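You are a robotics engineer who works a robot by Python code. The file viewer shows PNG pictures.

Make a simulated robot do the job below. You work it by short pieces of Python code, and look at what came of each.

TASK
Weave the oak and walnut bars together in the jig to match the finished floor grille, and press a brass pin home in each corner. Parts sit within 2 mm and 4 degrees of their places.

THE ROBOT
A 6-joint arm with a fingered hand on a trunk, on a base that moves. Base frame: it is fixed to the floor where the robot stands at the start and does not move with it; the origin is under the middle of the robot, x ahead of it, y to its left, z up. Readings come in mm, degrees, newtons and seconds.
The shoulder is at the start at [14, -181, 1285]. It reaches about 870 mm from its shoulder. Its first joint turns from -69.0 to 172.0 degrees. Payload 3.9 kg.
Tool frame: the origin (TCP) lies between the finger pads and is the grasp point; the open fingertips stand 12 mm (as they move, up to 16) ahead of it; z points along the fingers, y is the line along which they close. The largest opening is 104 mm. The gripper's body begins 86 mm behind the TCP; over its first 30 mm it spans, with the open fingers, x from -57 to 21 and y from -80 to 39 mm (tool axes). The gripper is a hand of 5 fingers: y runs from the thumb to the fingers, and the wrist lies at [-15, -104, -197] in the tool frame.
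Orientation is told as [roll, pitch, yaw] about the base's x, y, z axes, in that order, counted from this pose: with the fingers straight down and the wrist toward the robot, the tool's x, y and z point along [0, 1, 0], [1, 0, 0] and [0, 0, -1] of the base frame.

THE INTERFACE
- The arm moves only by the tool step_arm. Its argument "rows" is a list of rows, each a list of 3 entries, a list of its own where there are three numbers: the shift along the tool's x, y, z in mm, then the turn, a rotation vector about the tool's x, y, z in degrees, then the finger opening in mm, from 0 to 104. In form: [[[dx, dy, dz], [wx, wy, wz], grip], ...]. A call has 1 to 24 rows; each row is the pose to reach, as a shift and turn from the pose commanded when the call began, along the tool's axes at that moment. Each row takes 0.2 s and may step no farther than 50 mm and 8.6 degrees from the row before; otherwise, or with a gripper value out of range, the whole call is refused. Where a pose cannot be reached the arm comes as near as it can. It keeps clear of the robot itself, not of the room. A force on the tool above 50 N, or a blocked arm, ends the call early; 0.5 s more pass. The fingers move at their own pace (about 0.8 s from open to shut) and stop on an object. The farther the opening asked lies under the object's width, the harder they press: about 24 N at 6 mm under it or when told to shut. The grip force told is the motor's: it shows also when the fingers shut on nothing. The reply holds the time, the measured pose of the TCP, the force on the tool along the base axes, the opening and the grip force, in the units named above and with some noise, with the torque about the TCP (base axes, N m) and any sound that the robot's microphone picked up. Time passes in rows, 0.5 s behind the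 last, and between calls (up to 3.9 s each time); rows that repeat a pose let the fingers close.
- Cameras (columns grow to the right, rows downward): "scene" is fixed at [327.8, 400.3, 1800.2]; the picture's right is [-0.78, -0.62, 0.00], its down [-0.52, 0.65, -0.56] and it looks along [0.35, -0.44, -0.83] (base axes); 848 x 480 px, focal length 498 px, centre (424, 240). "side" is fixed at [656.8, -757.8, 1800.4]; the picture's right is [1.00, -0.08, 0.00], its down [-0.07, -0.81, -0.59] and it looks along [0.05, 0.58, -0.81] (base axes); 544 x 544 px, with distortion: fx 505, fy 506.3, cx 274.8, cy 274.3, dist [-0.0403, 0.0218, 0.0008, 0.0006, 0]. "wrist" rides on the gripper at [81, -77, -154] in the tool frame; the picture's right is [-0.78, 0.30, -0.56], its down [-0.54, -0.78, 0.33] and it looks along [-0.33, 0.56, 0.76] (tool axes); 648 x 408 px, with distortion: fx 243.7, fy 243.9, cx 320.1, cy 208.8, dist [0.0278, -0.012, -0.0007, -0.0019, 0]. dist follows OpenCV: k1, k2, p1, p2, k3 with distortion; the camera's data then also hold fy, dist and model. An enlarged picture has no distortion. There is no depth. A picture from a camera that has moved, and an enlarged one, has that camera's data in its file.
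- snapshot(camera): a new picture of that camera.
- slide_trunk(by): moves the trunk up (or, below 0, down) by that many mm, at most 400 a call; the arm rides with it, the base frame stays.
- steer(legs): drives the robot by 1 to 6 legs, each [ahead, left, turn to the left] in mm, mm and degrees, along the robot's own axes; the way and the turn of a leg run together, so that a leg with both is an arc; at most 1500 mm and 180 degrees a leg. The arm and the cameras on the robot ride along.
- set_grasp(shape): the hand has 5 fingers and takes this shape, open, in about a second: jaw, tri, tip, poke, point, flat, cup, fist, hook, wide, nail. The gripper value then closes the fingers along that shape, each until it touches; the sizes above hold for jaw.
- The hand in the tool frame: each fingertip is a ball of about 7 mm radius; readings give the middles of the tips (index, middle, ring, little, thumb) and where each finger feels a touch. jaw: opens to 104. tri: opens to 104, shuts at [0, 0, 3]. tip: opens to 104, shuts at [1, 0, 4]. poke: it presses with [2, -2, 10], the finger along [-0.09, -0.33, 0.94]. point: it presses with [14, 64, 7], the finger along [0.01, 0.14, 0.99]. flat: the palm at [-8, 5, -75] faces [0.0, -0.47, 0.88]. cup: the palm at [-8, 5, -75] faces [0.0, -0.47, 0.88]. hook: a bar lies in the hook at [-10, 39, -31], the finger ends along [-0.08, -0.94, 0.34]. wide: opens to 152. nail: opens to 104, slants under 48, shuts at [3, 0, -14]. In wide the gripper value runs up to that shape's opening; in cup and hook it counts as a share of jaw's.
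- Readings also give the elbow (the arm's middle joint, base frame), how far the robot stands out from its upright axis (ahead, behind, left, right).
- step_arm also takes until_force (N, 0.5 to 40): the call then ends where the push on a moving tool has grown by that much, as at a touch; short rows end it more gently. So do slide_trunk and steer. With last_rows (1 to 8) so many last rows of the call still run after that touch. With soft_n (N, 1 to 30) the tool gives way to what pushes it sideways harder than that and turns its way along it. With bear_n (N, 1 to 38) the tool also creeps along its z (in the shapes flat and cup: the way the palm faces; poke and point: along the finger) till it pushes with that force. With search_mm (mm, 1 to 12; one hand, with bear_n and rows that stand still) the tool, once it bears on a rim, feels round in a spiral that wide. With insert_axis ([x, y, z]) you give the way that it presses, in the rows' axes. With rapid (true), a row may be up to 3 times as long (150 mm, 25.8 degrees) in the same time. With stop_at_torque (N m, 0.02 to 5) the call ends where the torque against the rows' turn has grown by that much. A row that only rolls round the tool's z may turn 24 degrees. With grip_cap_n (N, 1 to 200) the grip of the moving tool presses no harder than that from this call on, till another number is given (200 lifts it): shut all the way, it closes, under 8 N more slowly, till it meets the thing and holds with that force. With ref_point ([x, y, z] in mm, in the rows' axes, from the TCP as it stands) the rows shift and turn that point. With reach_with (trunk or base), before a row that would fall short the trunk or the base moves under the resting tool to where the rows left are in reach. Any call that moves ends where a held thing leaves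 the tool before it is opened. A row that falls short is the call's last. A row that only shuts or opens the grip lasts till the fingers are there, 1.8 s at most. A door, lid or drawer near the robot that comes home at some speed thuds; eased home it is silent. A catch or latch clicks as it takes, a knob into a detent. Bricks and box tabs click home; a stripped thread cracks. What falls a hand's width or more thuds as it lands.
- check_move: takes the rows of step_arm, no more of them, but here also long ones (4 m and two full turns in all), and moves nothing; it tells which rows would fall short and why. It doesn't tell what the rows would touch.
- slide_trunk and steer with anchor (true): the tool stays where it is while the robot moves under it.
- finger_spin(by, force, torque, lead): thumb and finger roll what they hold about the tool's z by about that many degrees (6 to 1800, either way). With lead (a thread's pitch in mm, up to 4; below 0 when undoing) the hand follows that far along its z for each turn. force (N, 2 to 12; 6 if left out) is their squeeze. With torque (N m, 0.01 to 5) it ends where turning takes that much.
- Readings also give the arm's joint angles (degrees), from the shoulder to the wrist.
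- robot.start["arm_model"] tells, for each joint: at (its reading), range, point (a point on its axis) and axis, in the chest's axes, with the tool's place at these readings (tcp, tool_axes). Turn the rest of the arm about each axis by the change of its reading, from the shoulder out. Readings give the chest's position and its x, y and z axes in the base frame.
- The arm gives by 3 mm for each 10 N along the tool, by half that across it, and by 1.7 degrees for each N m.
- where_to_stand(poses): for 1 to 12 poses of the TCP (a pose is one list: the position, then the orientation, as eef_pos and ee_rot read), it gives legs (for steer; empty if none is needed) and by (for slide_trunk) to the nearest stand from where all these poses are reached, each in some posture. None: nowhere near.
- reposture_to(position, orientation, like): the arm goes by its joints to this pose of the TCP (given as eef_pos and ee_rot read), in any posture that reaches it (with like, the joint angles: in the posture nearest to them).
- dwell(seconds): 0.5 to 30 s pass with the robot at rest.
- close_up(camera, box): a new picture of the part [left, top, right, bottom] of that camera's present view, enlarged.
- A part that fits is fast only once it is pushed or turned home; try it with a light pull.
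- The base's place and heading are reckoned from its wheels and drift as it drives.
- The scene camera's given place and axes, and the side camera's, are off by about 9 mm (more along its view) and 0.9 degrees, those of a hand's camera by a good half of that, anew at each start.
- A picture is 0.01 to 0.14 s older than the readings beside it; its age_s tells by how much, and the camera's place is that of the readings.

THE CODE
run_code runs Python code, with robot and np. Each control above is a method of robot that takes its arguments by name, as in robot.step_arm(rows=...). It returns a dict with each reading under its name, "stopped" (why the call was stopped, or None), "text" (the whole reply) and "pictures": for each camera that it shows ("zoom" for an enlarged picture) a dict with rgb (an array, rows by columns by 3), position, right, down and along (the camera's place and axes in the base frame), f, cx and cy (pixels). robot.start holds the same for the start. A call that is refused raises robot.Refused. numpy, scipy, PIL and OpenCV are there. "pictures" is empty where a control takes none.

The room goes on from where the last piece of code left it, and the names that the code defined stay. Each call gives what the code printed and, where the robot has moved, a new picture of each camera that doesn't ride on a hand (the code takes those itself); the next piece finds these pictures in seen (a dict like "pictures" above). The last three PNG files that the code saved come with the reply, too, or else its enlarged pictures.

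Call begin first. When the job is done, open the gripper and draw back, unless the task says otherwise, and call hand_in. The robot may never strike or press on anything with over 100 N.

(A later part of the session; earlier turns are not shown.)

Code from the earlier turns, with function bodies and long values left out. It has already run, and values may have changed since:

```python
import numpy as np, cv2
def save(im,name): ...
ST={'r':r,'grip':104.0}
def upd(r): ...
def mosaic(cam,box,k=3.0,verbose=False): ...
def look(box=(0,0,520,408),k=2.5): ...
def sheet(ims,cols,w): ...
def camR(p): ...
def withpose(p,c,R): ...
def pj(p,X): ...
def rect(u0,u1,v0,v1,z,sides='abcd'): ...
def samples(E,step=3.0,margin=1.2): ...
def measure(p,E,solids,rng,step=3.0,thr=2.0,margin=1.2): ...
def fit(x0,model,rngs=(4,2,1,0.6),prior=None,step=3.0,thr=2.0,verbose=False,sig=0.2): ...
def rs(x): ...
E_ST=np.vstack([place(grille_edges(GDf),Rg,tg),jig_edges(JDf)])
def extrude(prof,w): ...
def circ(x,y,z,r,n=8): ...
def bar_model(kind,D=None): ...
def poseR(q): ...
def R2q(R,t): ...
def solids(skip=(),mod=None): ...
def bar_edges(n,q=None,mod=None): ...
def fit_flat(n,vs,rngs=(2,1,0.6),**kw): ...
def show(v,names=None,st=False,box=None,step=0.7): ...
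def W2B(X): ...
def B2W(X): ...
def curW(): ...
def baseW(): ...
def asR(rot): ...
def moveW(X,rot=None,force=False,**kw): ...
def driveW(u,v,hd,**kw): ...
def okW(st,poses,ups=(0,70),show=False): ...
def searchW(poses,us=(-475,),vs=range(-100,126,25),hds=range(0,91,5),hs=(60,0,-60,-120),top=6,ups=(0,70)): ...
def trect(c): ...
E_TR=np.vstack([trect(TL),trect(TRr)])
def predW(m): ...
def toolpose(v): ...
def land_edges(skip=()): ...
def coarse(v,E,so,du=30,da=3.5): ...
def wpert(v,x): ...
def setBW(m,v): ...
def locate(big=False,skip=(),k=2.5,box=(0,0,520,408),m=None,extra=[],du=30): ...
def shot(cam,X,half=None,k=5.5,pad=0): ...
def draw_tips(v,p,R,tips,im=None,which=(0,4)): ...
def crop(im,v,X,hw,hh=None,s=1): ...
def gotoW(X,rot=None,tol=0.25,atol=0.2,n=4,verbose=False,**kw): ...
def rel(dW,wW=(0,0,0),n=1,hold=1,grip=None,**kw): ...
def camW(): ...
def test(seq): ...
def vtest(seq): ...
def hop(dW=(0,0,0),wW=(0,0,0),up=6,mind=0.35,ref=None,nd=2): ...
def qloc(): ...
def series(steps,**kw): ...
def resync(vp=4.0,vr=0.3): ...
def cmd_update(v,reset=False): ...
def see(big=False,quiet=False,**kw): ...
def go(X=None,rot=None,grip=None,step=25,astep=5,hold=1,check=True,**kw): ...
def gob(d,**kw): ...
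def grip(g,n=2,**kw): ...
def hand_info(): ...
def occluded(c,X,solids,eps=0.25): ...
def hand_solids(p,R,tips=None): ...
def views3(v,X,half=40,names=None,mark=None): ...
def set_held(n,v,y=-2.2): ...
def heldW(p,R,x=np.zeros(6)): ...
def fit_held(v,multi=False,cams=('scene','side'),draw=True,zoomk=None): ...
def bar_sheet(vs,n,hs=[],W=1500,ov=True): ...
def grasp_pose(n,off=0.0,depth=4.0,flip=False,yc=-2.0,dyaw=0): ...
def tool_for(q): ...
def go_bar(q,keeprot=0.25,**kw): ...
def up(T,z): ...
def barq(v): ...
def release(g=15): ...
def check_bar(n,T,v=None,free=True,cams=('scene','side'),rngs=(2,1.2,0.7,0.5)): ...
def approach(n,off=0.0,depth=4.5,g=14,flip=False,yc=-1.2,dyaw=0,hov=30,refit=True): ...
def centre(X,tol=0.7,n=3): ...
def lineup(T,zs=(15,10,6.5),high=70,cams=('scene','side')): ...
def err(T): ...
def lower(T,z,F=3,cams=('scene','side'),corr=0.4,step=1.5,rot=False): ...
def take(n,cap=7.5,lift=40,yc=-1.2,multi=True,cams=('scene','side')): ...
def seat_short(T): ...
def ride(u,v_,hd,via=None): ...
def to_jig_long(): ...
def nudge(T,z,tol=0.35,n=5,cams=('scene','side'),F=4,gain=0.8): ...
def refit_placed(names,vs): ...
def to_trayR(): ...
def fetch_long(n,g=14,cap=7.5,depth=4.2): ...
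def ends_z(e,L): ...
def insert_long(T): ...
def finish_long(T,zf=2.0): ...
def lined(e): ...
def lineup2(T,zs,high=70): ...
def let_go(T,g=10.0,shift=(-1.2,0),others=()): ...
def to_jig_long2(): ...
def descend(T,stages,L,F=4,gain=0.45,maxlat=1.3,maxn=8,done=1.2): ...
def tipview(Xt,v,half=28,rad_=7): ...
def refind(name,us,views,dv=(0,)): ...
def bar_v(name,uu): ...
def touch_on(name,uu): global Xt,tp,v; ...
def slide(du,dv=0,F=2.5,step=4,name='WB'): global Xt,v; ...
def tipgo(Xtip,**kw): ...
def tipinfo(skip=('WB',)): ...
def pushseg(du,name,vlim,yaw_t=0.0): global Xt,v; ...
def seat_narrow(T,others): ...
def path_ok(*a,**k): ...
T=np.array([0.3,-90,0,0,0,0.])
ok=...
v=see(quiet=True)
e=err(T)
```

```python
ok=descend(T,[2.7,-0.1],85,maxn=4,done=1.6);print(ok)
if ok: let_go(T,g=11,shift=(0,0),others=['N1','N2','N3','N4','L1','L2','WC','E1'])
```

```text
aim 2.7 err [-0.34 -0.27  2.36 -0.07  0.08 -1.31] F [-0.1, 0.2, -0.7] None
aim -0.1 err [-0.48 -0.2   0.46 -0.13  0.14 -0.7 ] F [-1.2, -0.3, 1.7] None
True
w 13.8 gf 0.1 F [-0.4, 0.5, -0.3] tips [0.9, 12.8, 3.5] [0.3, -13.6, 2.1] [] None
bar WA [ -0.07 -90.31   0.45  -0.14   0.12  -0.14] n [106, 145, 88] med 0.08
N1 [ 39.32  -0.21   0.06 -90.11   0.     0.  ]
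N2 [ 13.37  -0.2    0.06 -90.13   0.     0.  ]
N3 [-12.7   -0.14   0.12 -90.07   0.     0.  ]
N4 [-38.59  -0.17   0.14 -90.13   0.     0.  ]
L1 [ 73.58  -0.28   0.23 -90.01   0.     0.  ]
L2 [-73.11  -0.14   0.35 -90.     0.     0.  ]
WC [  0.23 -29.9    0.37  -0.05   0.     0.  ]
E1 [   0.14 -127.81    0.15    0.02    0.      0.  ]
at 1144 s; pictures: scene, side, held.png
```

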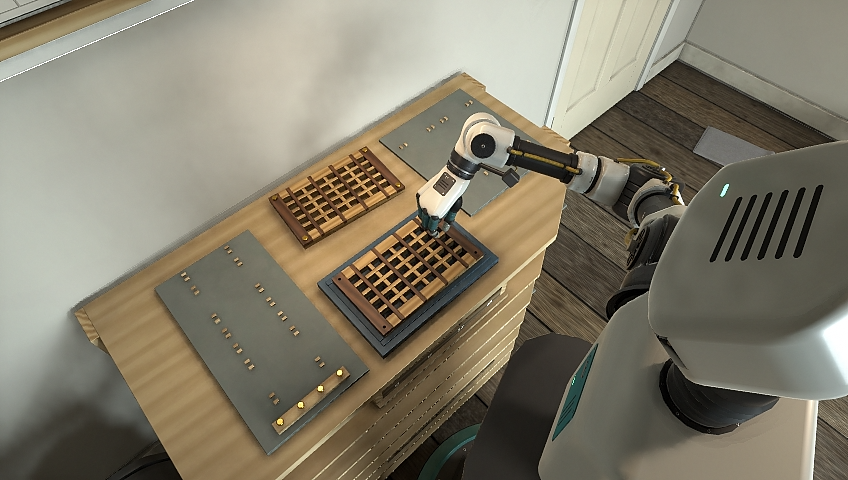

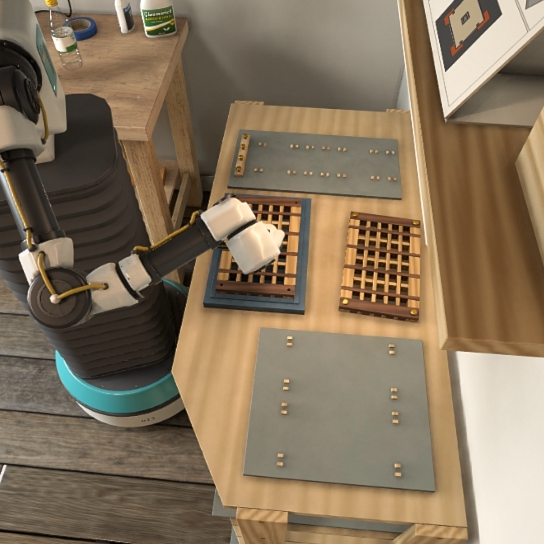

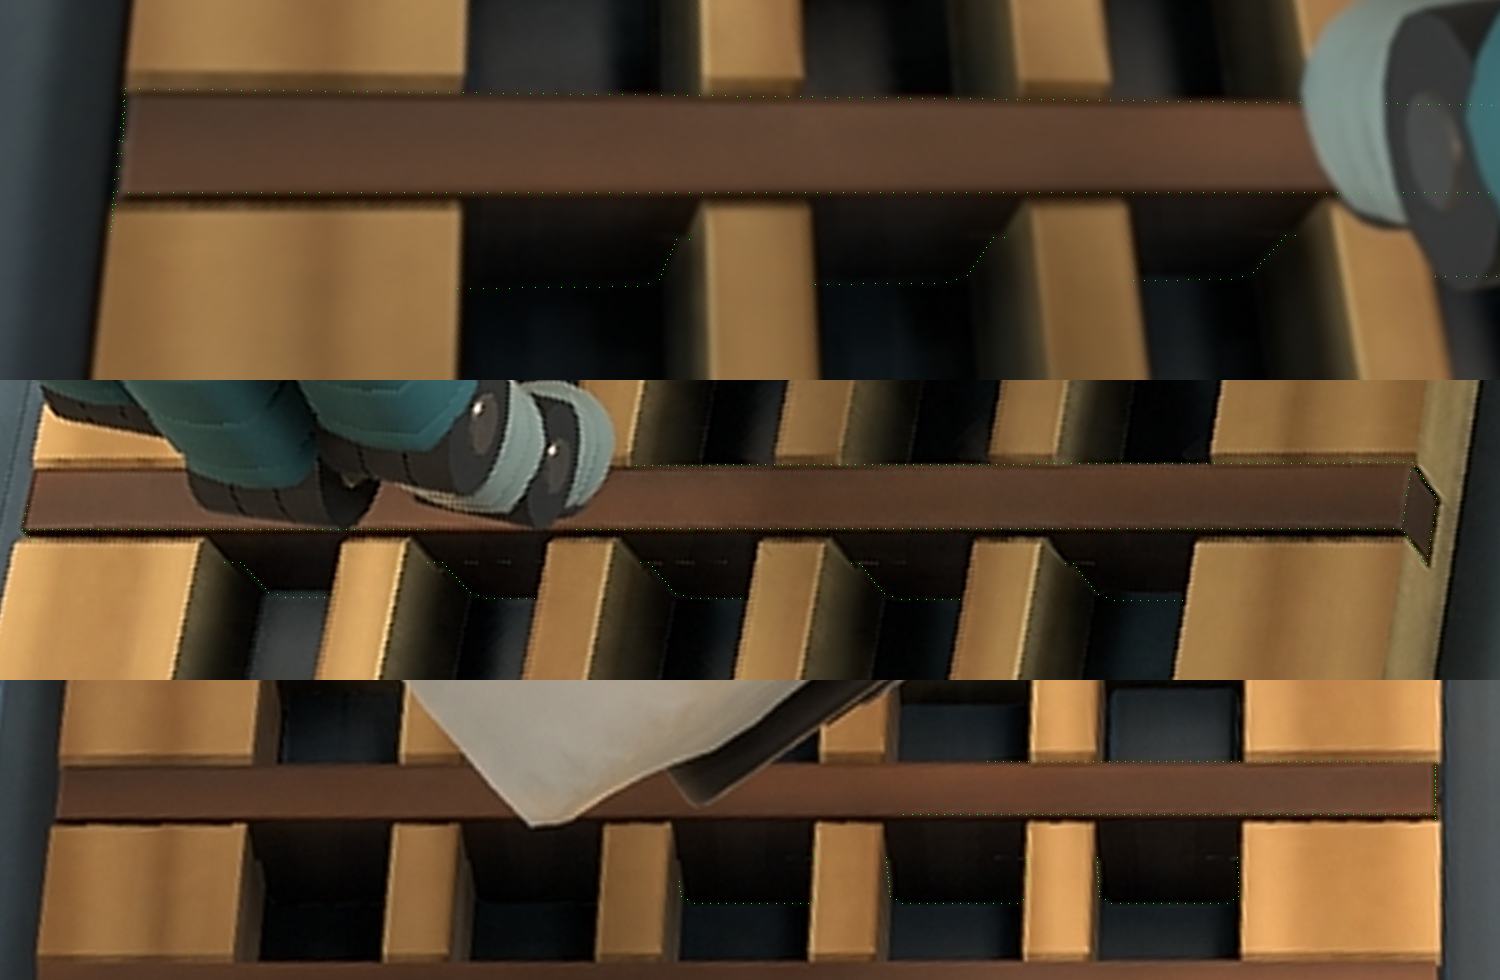

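```python
go([0,-90,120],[0,0,90])
PINS0=[(-80,246),(-80,291),(-80,335),(-80,380)]
HOLES=[(73,128),(-73,128),(73,-128),(-73,-128)]
for yaw in (90,60,120):
    print('yaw',yaw)
    for (a_,b_) in PINS0+HOLES:
        z_=16 if b_>200 else 28
        print((a_,b_),[ (hd,int(okW((-488,95,hd,23),[[a_,b_,z_,0,0,yaw]]))) for hd in range(10,80,6) if okW((-488,95,hd,23),[[a_,b_,z_,0,0,yaw]])>12])
```

```text
yaw 90
(-80, 246) []
(-80, 291) []
(-80, 335) [(64, 12)]
(-80, 380) [(52, 12), (64, 13), (70, 15)]
(73, 128) [(28, 12), (34, 19), (40, 30), (46, 17)]
(-73, 128) []
(73, -128) [(22, 22), (28, 18)]
(-73, -128) [(10, 25)]
yaw 60
(-80, 246) []
(-80, 291) []
(-80, 335) []
(-80, 380) []
(73, 128) [(16, 17), (22, 18), (28, 16), (34, 18), (40, 24)]
(-73, 128) []
(73, -128) [(10, 22), (16, 31), (22, 21)]
(-73, -128) [(10, 12)]
yaw 120
(-80, 246) [(52, 16), (58, 13)]
(-80, 291) [(52, 12), (58, 18), (64, 14)]
(-80, 335) [(58, 16), (64, 20)]
(-80, 380) [(64, 18), (70, 22)]
(73, 128) [(46, 23), (52, 14)]
(-73, 128) [(40, 15)]
(73, -128) [(34, 18)]
(-73, -128) [(16, 12)]
at 1146 s; pictures: scene, side
```

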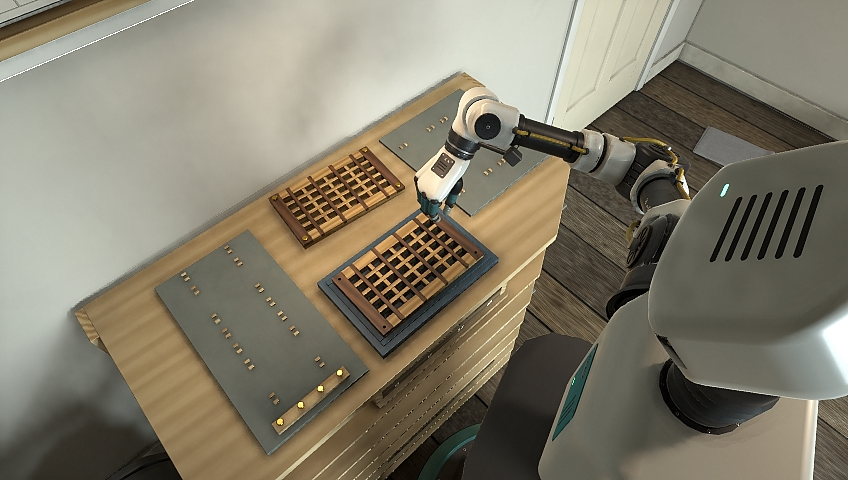

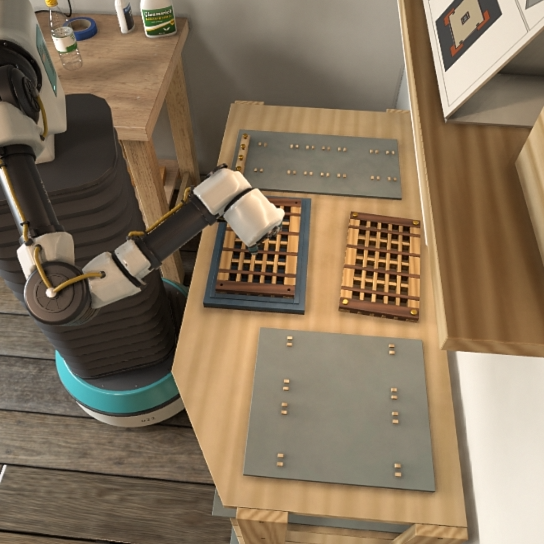

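```python
for (bu,bv) in ((-575,80),):
  for yaw in (90,75,105):
    print('stand',bu,bv,'yaw',yaw)
    for (a_,b_) in PINS0+HOLES:
        z_=16 if b_>200 else 28
        sc_=[(hd,int(okW((bu,bv,hd,23),[[a_,b_,z_,0,0,yaw]]))) for hd in range(10,76,5)]
        print((a_,b_),[x_ for x_ in sc_ if x_[1]>14])
```

```text
stand -575 80 yaw 90
(-80, 246) [(45, 16), (50, 19), (55, 22)]
(-80, 291) [(45, 16), (50, 16), (55, 19), (60, 24)]
(-80, 335) [(40, 16), (45, 17), (50, 17), (55, 17), (60, 20), (65, 26)]
(-80, 380) [(45, 20), (50, 20), (55, 18), (60, 18), (65, 21), (70, 28)]
(73, 128) [(20, 19), (25, 18), (30, 17), (35, 19), (40, 23), (45, 30), (50, 25)]
(-73, 128) [(35, 19), (40, 23)]
(73, -128) [(30, 19), (35, 20)]
(-73, -128) [(15, 17), (20, 25)]
stand -575 80 yaw 75
(-80, 246) [(50, 16), (55, 19)]
(-80, 291) [(40, 15), (55, 16), (60, 21)]
(-80, 335) [(40, 15), (45, 16), (60, 17), (65, 22)]
(-80, 380) [(45, 16), (50, 17), (55, 16), (60, 16), (65, 18), (70, 23)]
(73, 128) [(10, 16), (15, 21), (20, 23), (25, 22), (30, 23), (35, 25), (40, 30), (45, 32), (50, 22)]
(-73, 128) [(35, 17), (40, 18)]
(73, -128) [(15, 18), (20, 20), (25, 24), (30, 25), (35, 17)]
(-73, -128) [(10, 18), (15, 30), (20, 18)]
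stand -575 80 yaw 105
(-80, 246) [(45, 15), (50, 21), (55, 27)]
(-80, 291) [(50, 17), (55, 22), (60, 28)]
(-80, 335) [(50, 15), (55, 20), (60, 23), (65, 28)]
(-80, 380) [(40, 16), (45, 15), (50, 16), (55, 18), (60, 21), (65, 24), (70, 29)]
(73, 128) [(45, 19), (50, 27), (55, 19)]
(-73, 128) [(40, 25), (45, 20)]
(73, -128) [(40, 16)]
(-73, -128) [(20, 16), (25, 20)]
at 1146 s; pictures: none, as the robot has not moved
```

```python
go([50,-70,135],[0,0,62])
v=ride(-575,82,20)
v=ride(-575,80,55)
go([-40,290,70],[0,0,95]);v=see();save(show(v,st=True),'a')
```

```text
base [149.5, 152.5, 8.1] None
w 13.8 gf 0.1 F [0.7, 0.0, -0.3] tips [0.9, 12.8, 3.5] [0.3, -13.6, 2.1] [] None
coarse [625.3  -0.2  -2.5   1. ] second [535.8   0.  -28.    0. ]
tool [-41.46 -81.44 134.82] [ 0.15  0.06 62.05] shift [ 1.76 -0.96  0.98] n 2747 med 0.18 tilt [ 0.02 -0.07]
baseW [-576.52   80.32   20.15]
base [149.5, 156.6, 41.6] None
w 13.8 gf 0.0 F [0.8, 0.1, 0.5] tips [0.9, 12.8, 3.5] [0.3, -13.6, 2.1] [] None
coarse [394.4  -1.2   3.5 -11.5] second [350.1  -1.5 -36.  -10. ]
tool [-44.79 253.23 134.43] [ 0.18  0.24 96.7 ] shift [-5.15 13.2  -0.19] n 456 med 0.14 tilt [0.05 0.08]
baseW [-579.31   85.79   54.9 ]
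tool [-40.36 288.64  71.3 ] [ 0.11 -0.41 95.16] shift [-0.21 -0.62 -0.43] n 149 med 0.04 tilt [0.01 0.01]
at 1155 s; pictures: scene, side, a.png
```

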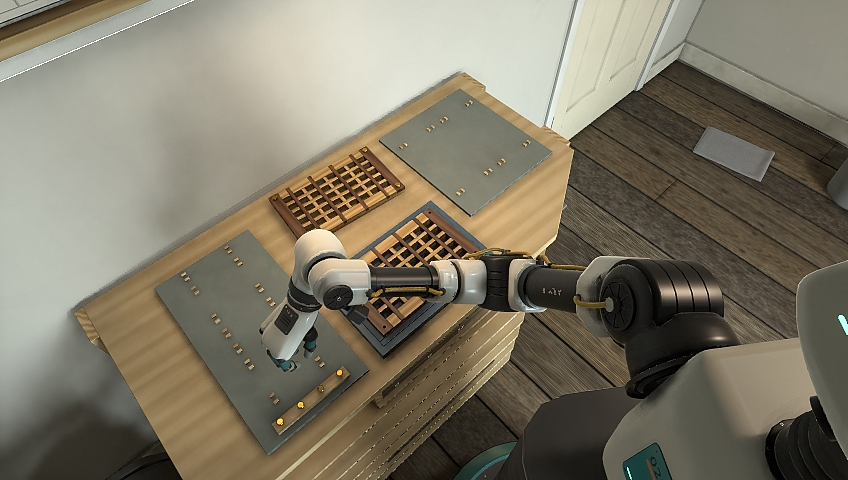

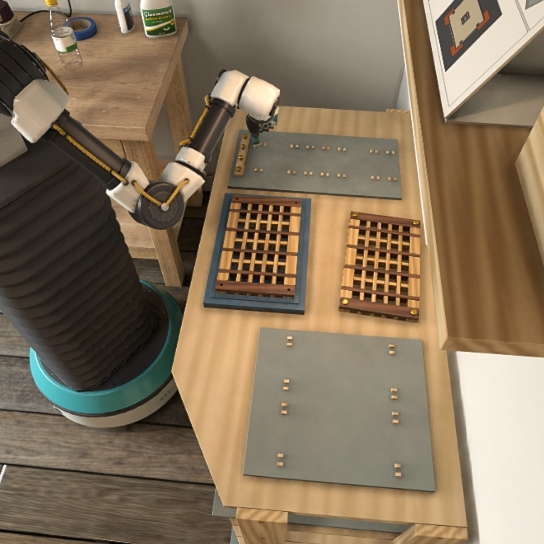

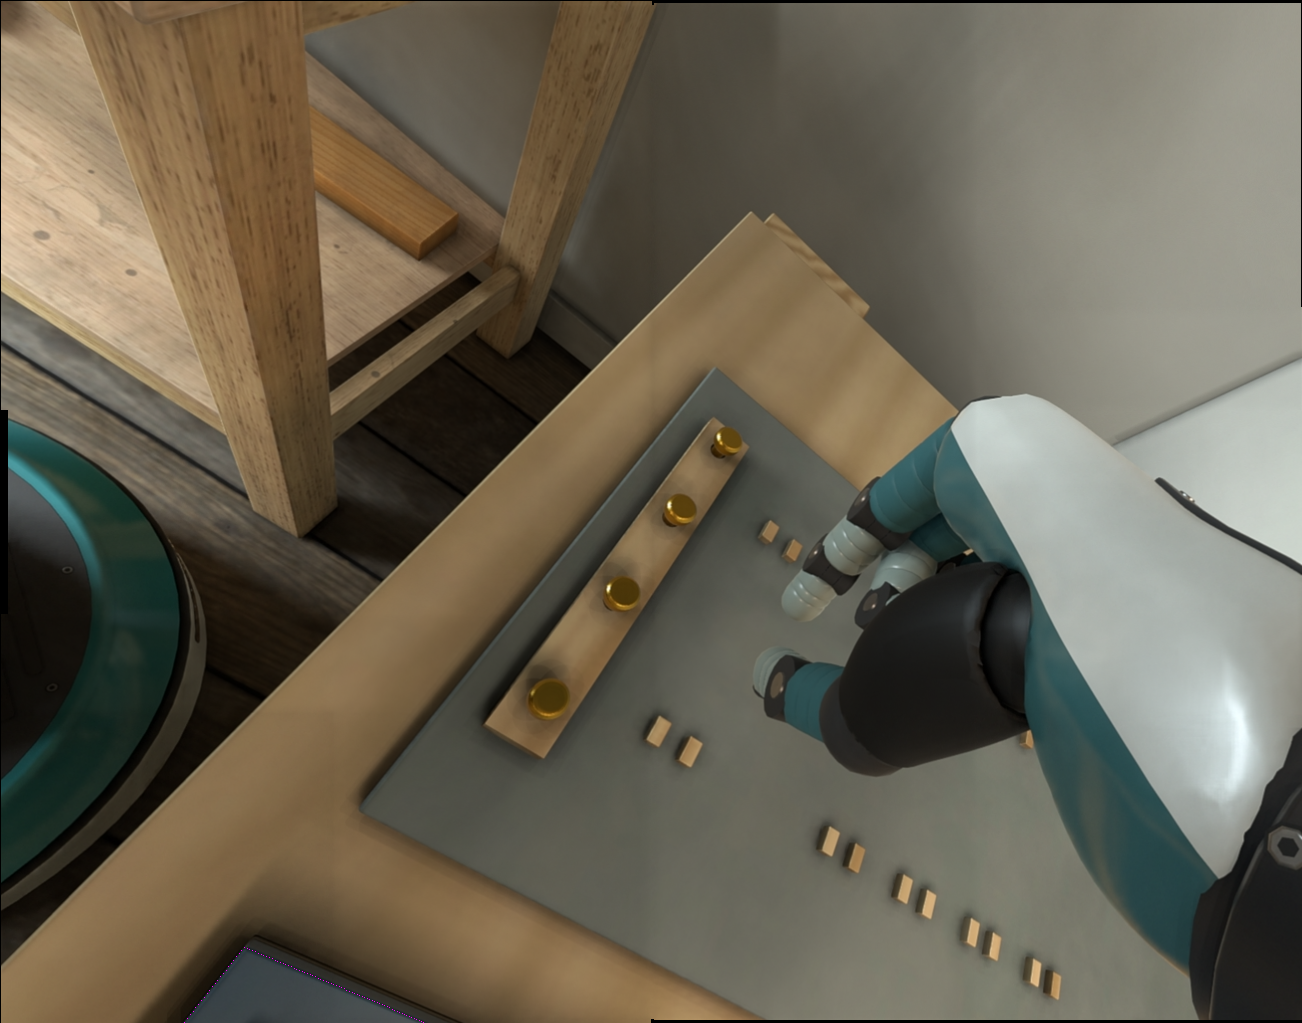

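```python
import dis
def skim(f):
    out=[]
    def rec(co,ind=''):
        line=None;cur_=[]
        for i in dis.get_instructions(co):
            if i.opname in('RESUME','PUSH_NULL','PRECALL','CACHE','COPY_FREE_VARS','MAKE_CELL','NOT_TAKEN'): continue
            s=i.argrepr if i.argrepr and not i.argrepr.startswith('<code') else ''
            op=i.opname
            t=s if op.startswith('LOAD') else (f'={s};' if op.startswith('STORE') else op.lower().replace('binary_','').replace('build_','mk')+(f'({s or i.arg})' if i.arg is not None else ''))
            cur_.append(t.replace('NULL + ','').replace(' + NULL','').replace('NULL|self + ','.').replace(' + NULL|self',''))
        out.append(ind+co.co_name+': '+' '.join(cur_))
        for c in co.co_consts:
            if hasattr(c,'co_code'): rec(c,ind+'  ')
    rec(f.__code__);print('\n'.join(out))
for f_ in (fit_flat,fit,measure,land_edges,locate,see): skim(f_);print()
print(np.shape(E_ST),np.shape(E_TR),np.shape(circ(0,0,0,3)),np.shape(rect(0,1,0,1,0)))
```

```text
jump_backward(to L12) end_for pop_top x dx op(+) =x; np abs|self dx call(1) max|self call(0) 0.03 compare_op(bool(<)) pop_jump_if_true(to L14) extended_arg(2) jump_backward(to L6) pop_top jump_forward(to L16) end_for pop_top res x call(1) =r0; verbose to_bool pop_jump_if_true(to L17) extended_arg(2) jump_backward(to L1) print 'rng' rg 'n' len r0 call(1) 'med' np median|self np abs|self r0 call(1) call(1) round|self 3 call(1) call(6) pop_top extended_arg(2) jump_backward(to L1) end_for pop_top x dict len r0 call(1) len r0 call(1) to_bool pop_jump_if_false(to L19) float np median|self np abs|self r0 call(1) call(1) call(1) jump_forward(to L20) 9 np sqrt|self np diag|self np linalg inv|self A call(1) call(1) call(1) MS r0 ('n', 'med', 'sd', 'MS', 'r') call_kw(5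) mktuple(2) return_value swap(2) pop_top swap(4) =so; =E; =p; reraise(0) swap(2) pop_top swap(2) =m; reraise(0)
  res: mklist(0) =out; zip model x call(1) MS call(2) get_iter for_iter(to L3) unpack_sequence(2) unpack_sequence(3) =p, E; =so; unpack_sequence(6) =ii, tt; =m, N; =st, sc_; len ii call(1) to_bool pop_jump_if_true(to L2) jump_backward(to L1) out append|self pj p, E ii 0 mktuple(2) subscr E, ii 1 mktuple(2) subscr E, ii 0 mktuple(2) subscr op(-) tt None None mkslice(2) None mktuple(2) subscr op(*) op(+) call(2) m op(-) N op(*) sum|self 1 call(1) sc_ op(/) call(1) pop_top jump_backward(to L1) end_for pop_top out to_bool pop_jump_if_false(to L4) np concatenate|self out call(1) return_value np zeros|self 0 call(1) return_value

measure: samples E, step margin call(3) unpack_sequence(2) =ii, tt; E, ii 0 mktuple(2) subscr E, ii 1 mktuple(2) subscr E, ii 0 mktuple(2) subscr op(-) tt None None mkslice(2) None mktuple(2) subscr op(*) op(+) =X; X, p 'position' subscr op(-) p 'along' subscr op(@) =z, z; 30 compare_op(>) =ok; pj p, X call(2) =uv, p; 'rgb' subscr shape None 2 slice unpack_sequence(2) =H, W; getmask p call(1) =M; ok, uv None None mkslice(2) 0 mktuple(2) subscr 0 compare_op(>) uv None None mkslice(2) 0 mktuple(2) subscr W 1 op(-) compare_op(<) op(&) uv None None mkslice(2) 1 mktuple(2) subscr 0 compare_op(>) op(&) uv None None mkslice(2) 1 mktuple(2) subscr H 1 op(-) compare_op(<) op(&) op(&=) =ok; M, uv ok 1 mktuple(2) subscr astype|self int call(1) uv, ok 0 mktuple(2) subscr astype|self int call(1) mktuple(2) subscr ok, ok =; ok any|self call(0) to_bool pop_jump_if_false(to L1) solids to_bool pop_jump_if_false(to L1) occluded p 'position' subscr X, ok subscr solids call(3) unary_invert ok, ok =; ii, ok subscr tt, ok subscr X, ok subscr uv, ok subscr z, ok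 subscr mktuple(5) unpack_sequence(5) =ii, tt; =X, uv; =z; len ii call(1) 0 compare_op(bool(==)) pop_jump_if_false(to L2) ii, tt uv, uv tt, tt mktuple(6) return_value E, ii 1 mktuple(2) subscr E, ii 0 mktuple(2) subscr op(-) =D; D np linalg norm|self D 1 ('axis',) call_kw(2) None None mkslice(2) None mktuple(2) subscr op(/=) =D; pj p, X D 0.5 op(*) op(+) call(2) uv op(-) =T; T np linalg norm|self T 1 ('axis',) call_kw(2) None None mkslice(2) None mktuple(2) subscr 1e-09 op(+) op(/=) =T; np stack|self T None None mkslice(2) 1 mktuple(2) subscr unary_negative T None None mkslice(2) 0 mktuple(2) subscr mklist(2) 1 call(2) =N; p 'f' subscr z op(/) =sc_; np maximum|self rng sc_ op(*) 2.0 call(2) =rp; int np ceil|self rp max|self call(0) call(1) call(1) 2 op(+) =K; np arange|self K unary_negative K 0.01 op(+) 0.5 call(3) =s; feat p call(1) =F; 0 =prof; (-2, -1, 0, 1, 2) get_iter for_iter(to L4) =a; uv None None mkslice(2) None mktuple(2) subscr N None None mkslice(2) None mktuple(2) subscr s None None None mkslice(2) None mktuple(3) subscr op(*) op(+) T None None mkslice(2) None mktuple(2) subscr a op(*) op(+) =Q; prof cv2 remap|self F Q (Ellipsis, 0) subscr astype|self np float32 call(1) Q (Ellipsis, 1) subscr astype|self np float32 call(1) cv2 INTER_LINEAR cv2 BORDER_REPLICATE ('borderMode',) call_kw(5) 5 op(/) op(+) =prof; jump_backward(to L3) end_for pop_top np linalg norm|self prof None None mkslice(2) 2 None mkslice(2) mktuple(2) subscr prof None None mkslice(2) None -2 mkslice(2) mktuple(2) subscr op(-) 2 ('axis',) call_kw(2) =g; s 1 -1 slice =s; np zeros_like|self g bool call(2) =pk; g None None mkslice(2) 1 -1 mkslice(2) mktuple(2) subscr g None None mkslice(2) None -2 mkslice(2) mktuple(2) subscr compare_op(>=) g None None mkslice(2) 1 -1 mkslice(2) mktuple(2) subscr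 g None None mkslice(2) 2 None mkslice(2) mktuple(2) subscr compare_op(>) op(&) pk None None mkslice(2) 1 -1 mkslice(2) mktuple(2) =; np exp|self -0.5 s None subscr rp None None mkslice(2) None mktuple(2) subscr 0.8 op(*) op(/) 2 op(**) op(*) call(1) np abs|self s call(1) None subscr rp None None mkslice(2) None mktuple(2) subscr compare_op(<=) op(*) =w; np argmax|self g w op(*) pk op(*) 1 call(2) =j; np arange|self len j call(1) call(1) =ar; j clip|self 1 len s call(1) 2 op(-) call(2) =j; g ar j mktuple(2) subscr pk ar j mktuple(2) subscr op(*) w ar j mktuple(2) subscr 0 compare_op(>) op(*) =st; g ar j 1 op(-) mktuple(2) subscr 2 g ar j mktuple(2) subscr op(*) op(-) g ar j 1 op(+) mktuple(2) subscr op(+) =den; np where|self den -1e-06 compare_op(<) 0.5 g ar j 1 op(-) mktuple(2) subscr g ar j 1 op(+) mktuple(2) subscr op(-) op(*) np minimum|self den -1e-06 call(2) op(/) 0 call(3) clip|self -1 1 call(2) =off; uv N s j subscr off 0.5 op(*) op(+) None None mkslice(2) None mktuple(2) subscr op(*) op(+) =m; st thr compare_op(>) =ok; ii, ok subscr tt, ok subscr m ok subscr N ok subscr st ok subscr sc_ ok subscr mktuple(6) return_value

land_edges: np vstack|self E_ST E_TR mklist(2) BARS get_iter n swap(2) mklist(0) swap(2) get_iter for_iter(to L3) =n, n; skip contains_op(1) pop_jump_if_true(to L2) jump_backward(to L1) bar_edges n call(1) list_append(2) jump_backward(to L1) end_for pop_top swap(2) =n; op(+) call(1) return_value swap(2) pop_top swap(2) =n; reraise(0)

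locate: m copy(1) to_bool pop_jump_if_true(to L1) pop_top look box, k call(2) =m; predW m call(1) =v; feat v call(1) pop_top getmask v call(1) pop_top tuple skip call(1) HELD 0 subscr mktuple(1) op(+) =sk; land_edges sk call(1) =E; solids sk call(1) extra op(+) =so; HELD 0 subscr to_bool pop_jump_if_false(to L2) toolpose v call(1) unpack_sequence(2) =p, R; R INH 'R' subscr op(@) p, R INH 't' subscr op(@) op(+) =tb, Rb; Rb, tb MOD BARS HELD 0 subscr subscr 0 subscr subscr 1 subscr np array|self mklist(0) (-2, -2, -2) list_extend(1) mklist(0) (2, 2, 2) list_extend(1) mklist(2) call(1) op(+) mktuple(3) mklist(1) =hs; jump_forward(to L3) mklist(0) =hs; big to_bool pop_jump_if_false(to L4) coarse v E so hs op(+) du call(4) =v; HELD 0 subscr to_bool pop_jump_if_false(to L5) toolpose v call(1) unpack_sequence(2) =p, R; R INH 'R' subscr op(@) p, R INH 't' subscr op(@) op(+) hs 0 subscr 2 subscr mktuple(3) mklist(1) =hs; fit np zeros|self 6 call(1) E hs so v mktuple(4)  make_function set_function_attribute(closure) (2.5, 1.5, 0.8, 0.6)  make_function 3.5 ('prior', 'step') call_kw(5) unpack_sequence(2) =x, inf; wpert v x call(2) =v; B2W m 'tp' subscr call(1) =p0; setBW m v call(2) =w; toolpose v call(1) unpack_sequence(2) =p, R; print 'tool' p R2rpy R call(1) 'shift' p, p0 op(-) 'n' inf 'n' subscr 'med %.2f' inf 'med' subscr op(%) 'tilt' w None 2 slice call(10) pop_top v ST 'v' =; v return_value
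  <lambda>: wpert v x call(2) E so hs op(+) mktuple(3) mklist(1) return_value
  <lambda>: x mklist(0) (3, 3, 2, 0.1, 0.1, 0.5) list_extend(1) op(/) return_value

see: quiet to_bool pop_jump_if_false(to L1) contextlib redirect_stdout io StringIO call(0) call(1) before_with pop_top locate () 'big' big mkmap(1) kw dict_merge(1) call_function_ex(1) =v; None None None call(2) pop_top jump_forward(to L2) locate () 'big' big mkmap(1) kw dict_merge(1) call_function_ex(1) =v; cmd_update v big call(2) pop_top v return_value push_exc_info with_except_start to_bool pop_jump_if_true(to L3) reraise(2) pop_top pop_except pop_top pop_top jump_backward_no_interrupt(to L2) copy(3) pop_except reraise(1)

(154, 2, 3) (8, 2, 3) (8, 2, 3) (4, 2, 3)
at 1155 s; pictures: none, as the robot has not moved
```

```python
print(samples(np.array([[[0,0,0],[2.5,0,0.]],[[0,0,0],[2.6,0,0.]],[[0,0,0],[3.2,0,0.]]]),3.0,1.2))
go([10,235,25],[0,0,100]);vA=see()
vA6=locate(m=None,k=2.5)
def wzoom(X,half,k=6):
    # hi-res wrist close-up about world point X, posed like the last localised view
    v=ST['v'];uv=pj(v,np.array(X,float)[None])[0];return uv
print(v.keys(),v['rgb'].shape,v['f'])
ims=[]
for (a_,b_) in PINS0:
    ims.append(crop(vA['rgb'],vA,np.array([a_-1,b_+3,8.]),60,60,s=4) if False else None)
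skim(look);skim(mosaic);skim(predW);skim(crop)
```

```text
(array([2]), array([0.5]))
tool [ 10.24 235.01  25.61] [  0.2   -0.06 100.04] shift [0.56 1.3  0.3 ] n 549 med 0.14 tilt [-0.14 -0.03]
tool [ 10.12 235.07  25.66] [  0.2   -0.05 100.04] shift [-0.01 -0.01 -0.05] n 551 med 0.14 tilt [-0.15 -0.03]
dict_keys(['rgb', 'mask', 'f', 'cx', 'cy', 'cam', 'position', 'right', 'down', 'along', 'tp', 'tR', 'base', 'q', 'tips', '_F', '_M']) (1023, 1302, 3) 614.4555555555555
look: settle call(0) =r; mosaic 'wrist' box, k call(3) =m; np array|self r 'eef_pos' subscr call(1) m 'tp' =; rpy2R r 'ee_rot' subscr call(1) m 'tR' =; base call(0) m 'base' =; r 'joint angles' subscr m 'q' =; np array|self r 'fingertips' subscr call(1) m 'tips' =; m return_value
mosaic: SZ cam subscr unpack_sequence(2) =W; =H; W k op(/) H k op(/) =th, tw; box unpack_sequence(4) =l, t; =rr, b; max l 0 call(2) =l; max t 0 call(2) =t; min rr W call(2) =rr; min b H call(2) =b; max 1 int np ceil|self rr, l op(-) tw op(-) tw 0.93 op(*) op(/) 1e-06 op(-) call(1) call(1) 1 op(+) call(2) =nx; max 1 int np ceil|self b, t op(-) th op(-) th 0.93 op(*) op(/) 1e-06 op(-) call(1) call(1) 1 op(+) call(2) =ny; nx 1 compare_op(bool(>)) pop_jump_if_false(to L1) np linspace|self l, rr tw op(-) nx call(3) jump_forward(to L2) np clip|self l, rr op(+) tw op(-) 2 op(/) 0 W tw op(-) call(3) mklist(1) =xs; ny 1 compare_op(bool(>)) pop_jump_if_false(to L3) np linspace|self t, b th op(-) ny call(3) jump_forward(to L4) np clip|self t, b op(+) th op(-) 2 op(/) 0 H th op(-) call(3) mklist(1) =ys; mklist(0) =T; ys get_iter for_iter(to L8) =y; xs get_iter for_iter(to L7) =x; T append|self robot close_up|self cam float x call(1) float y call(1) float x tw op(+) call(1) float y, th op(+) call(1) mklist(4) ('camera', 'box') call_kw(2) 'pictures'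 subscr 'zoom' subscr call(1) pop_top jump_backward(to L6) end_for pop_top jump_backward(to L5) end_for pop_top verbose to_bool pop_jump_if_false(to L11) T get_iter for_iter(to L10) =p; print p 'position' subscr p 'along' subscr p 'f' subscr p 'cx' subscr p 'cy' subscr p 'rgb' subscr shape p get|self 'fy' call(1) call(7) pop_top jump_backward(to L9) end_for pop_top np mean|self T get_iter p swap(2) mklist(0) swap(2) get_iter for_iter(to L13) =p; p 'f' subscr list_append(2) jump_backward(to L12) end_for pop_top swap(2) =p; call(1) =f; len T call(1) 1 compare_op(bool(==)) pop_jump_if_false(to L14) dict T 0 subscr call(1) =p; cam p 'cam' =; np ones|self p 'rgb' subscr shape None 2 slice bool call(2) p 'mask' =; p return_value min  make_function T get_iter call(0) call(1) =x0; max W mktuple(1)  make_function set_function_attribute(closure) T get_iter call(0) call(1) =x1; min  make_function T get_iter call(0) call(1) =y0; max H mktuple(1)  make_function set_function_attribute(closure) T get_iter call(0) call(1) =y1; int x1 x0 op(-) f op(*) call(1) 1 op(+) int y1 y0 op(-) f op(*) call(1) 1 op(+) =h; =w; x0 unary_negative f op(*) y0 unary_negative f op(*) =cy; =cx; np zeros|self h w 3 mktuple(3) np float32 call(2) =acc; np zeros|self h w mktuple(2) np float32 call(2) =ws; np minimum outer|self np minimum|self np arange|self H call(1) np arange|self H call(1) None None -1 mkslice(3) subscr call(2) np minimum|self np arange|self W call(1) np arange|self W call(1) None None -1 mkslice(3) subscr call(2) call(2) clip|self 0 12 call(2) astype|self np float32 call(1) =wt; T get_iter extended_arg(1) for_iter(to L16) =p; f p 'f' subscr op(/) =s; np array|self s 0 cx 0.5 op(+) s p 'cx' subscr 0.5 op(+) op(*) op(-) PIXOFF 1 s op(-) op(*) 0 op(*) op(+) mklist(3) 0 s cy 0.5 op(+) s p 'cy' subscr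 0.5 op(+) op(*) op(-) mklist(3) mklist(2) call(1) =M; np array|self s 0 cx s p 'cx' subscr op(*) op(-) mklist(3) 0 s cy s p 'cy' subscr op(*) op(-) mklist(3) mklist(2) call(1) =M; cv2 warpAffine|self p 'rgb' subscr astype|self np float32 call(1) M w h mktuple(2) cv2 INTER_LINEAR ('flags',) call_kw(4) =a; cv2 warpAffine|self wt M w h mktuple(2) cv2 INTER_LINEAR ('flags',) call_kw(4) =m; acc a m (Ellipsis, None) subscr op(*) op(+=) =acc; ws m op(+=) =ws; extended_arg(1) jump_backward(to L15) end_for pop_top acc np maximum|self ws 1e-06 call(2) (Ellipsis, None) subscr op(/) clip|self 0 255 call(2) astype|self np uint8 call(1) ws 1 compare_op(>) f cx cy cam ('rgb', 'mask', 'f', 'cx', 'cy', 'cam') mkconst_key_map(6) =out; ('position', 'right', 'down', 'along') get_iter for_iter(to L20) =kk; np mean|self T get_iter p swap(2) mklist(0) swap(2) get_iter for_iter(to L19) =p; p kk subscr list_append(2) jump_backward(to L18) end_for pop_top swap(2) =p; 0 call(2) out kk =; jump_backward(to L17) end_for pop_top out return_value swap(2) pop_top swap(2) =p; reraise(0) swap(2) pop_top swap(2) =p; reraise(0)
  <genexpr>: return_generator pop_top .0 get_iter for_iter(to L2) =p, p; 'cx' subscr unary_negative p 'f' subscr op(/) yield_value(0) pop_top jump_backward(to L1) end_for pop_top return_const(None) call_intrinsic_1(INTRINSIC_STOPITERATION_ERROR) reraise(1)
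  <genexpr>: return_generator pop_top .0 get_iter for_iter(to L2) =p; W 1 op(-) p 'cx' subscr op(-) p 'f' subscr op(/) yield_value(0) pop_top jump_backward(to L1) end_for pop_top return_const(None) call_intrinsic_1(INTRINSIC_STOPITERATION_ERROR) reraise(1)
  <genexpr>: return_generator pop_top .0 get_iter for_iter(to L2) =p, p; 'cy' subscr unary_negative p 'f' subscr op(/) yield_value(0) pop_top jump_backward(to L1) end_for pop_top return_const(None) call_intrinsic_1(INTRINSIC_STOPITERATION_ERROR) reraise(1)
  <genexpr>: return_generator pop_top .0 get_iter for_iter(to L2) =p; H 1 op(-) p 'cy' subscr op(-) p 'f' subscr op(/) yield_value(0) pop_top jump_backward(to L1) end_for pop_top return_const(None) call_intrinsic_1(INTRINSIC_STOPITERATION_ERROR) reraise(1)
predW: Rz BW 3 subscr call(1) m 'tR' subscr op(@) =R; B2W m 'tp' subscr call(1) =p; withpose m, p R MOUNT_t op(@) op(+) R MOUNT_R op(@) call(3) return_value
crop: pj v np array|self X float call(2) call(2) unpack_sequence(2) =u, w; hh copy(1) to_bool pop_jump_if_true(to L1) pop_top hw =hh; cv2 getRectSubPix|self im 2 hw op(*) 2 hh op(*) mktuple(2) float u call(1) float w call(1) mktuple(2) call(3) =o, s; 1 compare_op(bool(!=)) pop_jump_if_false(to L2) cv2 resize|self o None s, s cv2 INTER_CUBIC ('fx', 'fy', 'interpolation') call_kw(5) return_value o return_value
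at 1157 s; pictures: scene, side, 5723_zoom.png, 5724_zoom.png, 5725_zoom.png
```

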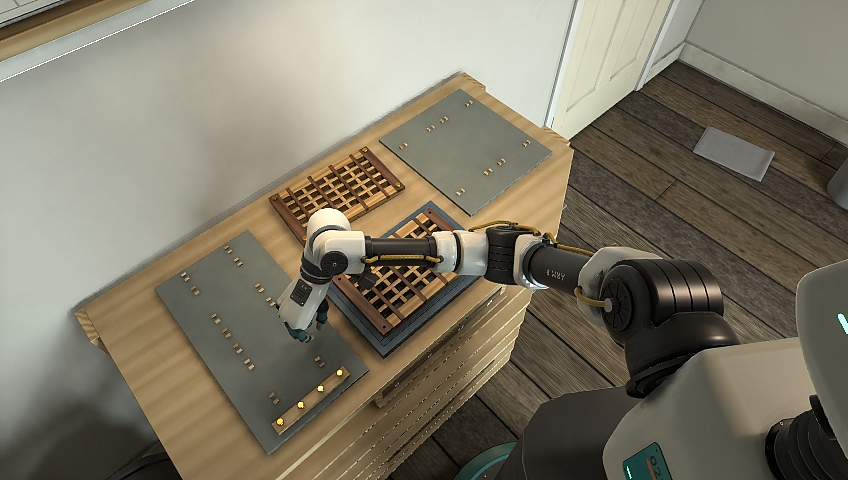

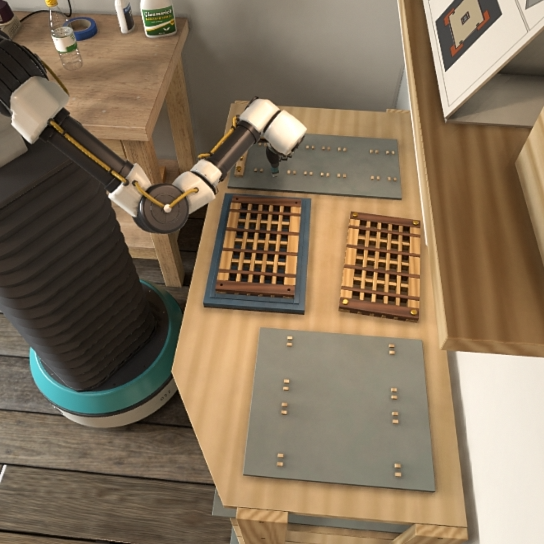

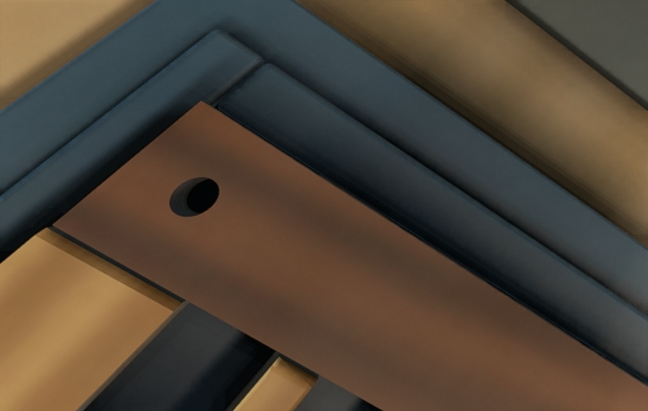

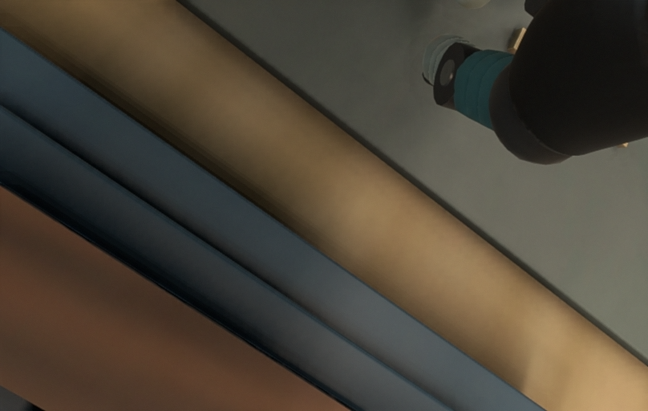

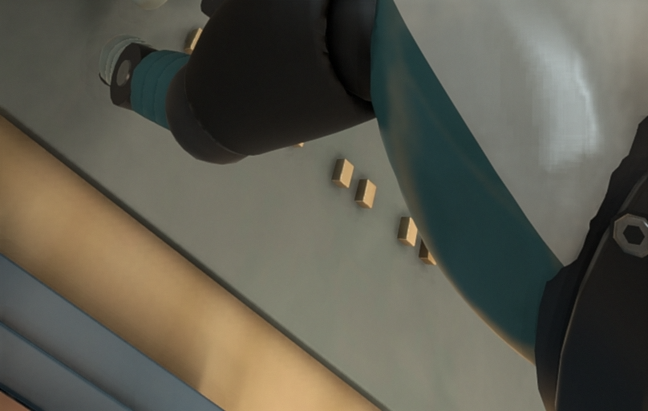

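```python
def wshot(v,X,half=25,k=6):
    X=np.atleast_2d(np.array(X,float));uv=pj(v,X);un=(uv-[v['cx'],v['cy']])/v['f']*243.7+[320.1,208.8]
    d=((X-v['position'])@v['along']).min();h=half*243.7/d
    m=mosaic('wrist',(un[:,0].min()-h,un[:,1].min()-h,un[:,0].max()+h,un[:,1].max()+h),k)
    w=withpose(m,v['position'],camR(v));w['_M']=w['mask'].copy();return w
def lookat(p,X,half=20,size=400):
    X=np.array(X,float);a=X-p['position'];d=np.linalg.norm(a);a/=d
    r_=np.cross(a,[0,0,1.]);r_/=np.linalg.norm(r_);dn=np.cross(a,r_);f=size/2/half*d
    Rv=np.array([r_,dn,a]);Rp=np.array([p['right'],p['down'],p['along']])
    Kv=np.array([[f,0,size/2-.5],[0,f,size/2-.5],[0,0,1]])
    pts=np.array([[0,0],[size,0],[size,size],[0,size]],float)
    dirs=(np.linalg.inv(Kv)@np.c_[pts,np.ones(4)].T).T@Rv
    src_=pj(p,p['position']+dirs*d)
    Hm=cv2.getPerspectiveTransform(pts.astype('f4'),src_.astype('f4'))
    im=cv2.warpPerspective(p['rgb'],Hm,(size,size),flags=cv2.INTER_CUBIC|cv2.WARP_INVERSE_MAP)
    o=dict(rgb=im,mask=np.ones((size,size),bool),f=f,cx=size/2-.5,cy=size/2-.5,cam='virt',position=p['position'],right=r_,down=dn,along=a)
    e=pj(o,X[None])[0]-(size/2-.5);o['cx']-=e[0];o['cy']-=e[1]
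    return o
vA=ST['v']
PX=np.array([[a_-2,b_+3,10.] for a_,b_ in PINS0])
wA=wshot(vA,PX,half=30);sA=shot('scene',np.vstack([PX+[-25,-25,-20],PX+[25,25,0]]),k=6);dA=shot('side',np.vstack([PX+[-25,-25,-20],PX+[25,25,0]]),k=6)
L_=[lookat(p_,X_,18,370) for p_ in (wA,sA,dA) for X_ in PX]
save(sheet([l_['rgb'] for l_ in L_],4,370),'a')
print([np.degrees(np.arcsin(-l_['along'][2])).round(0) for l_ in L_])
```

```text
[np.float64(57.0), np.float64(48.0), np.float64(41.0), np.float64(35.0), np.float64(68.0), np.float64(69.0), np.float64(69.0), np.float64(69.0), np.float64(42.0), np.float64(41.0), np.float64(40.0), np.float64(39.0)]
at 1157 s; pictures: a.png
```

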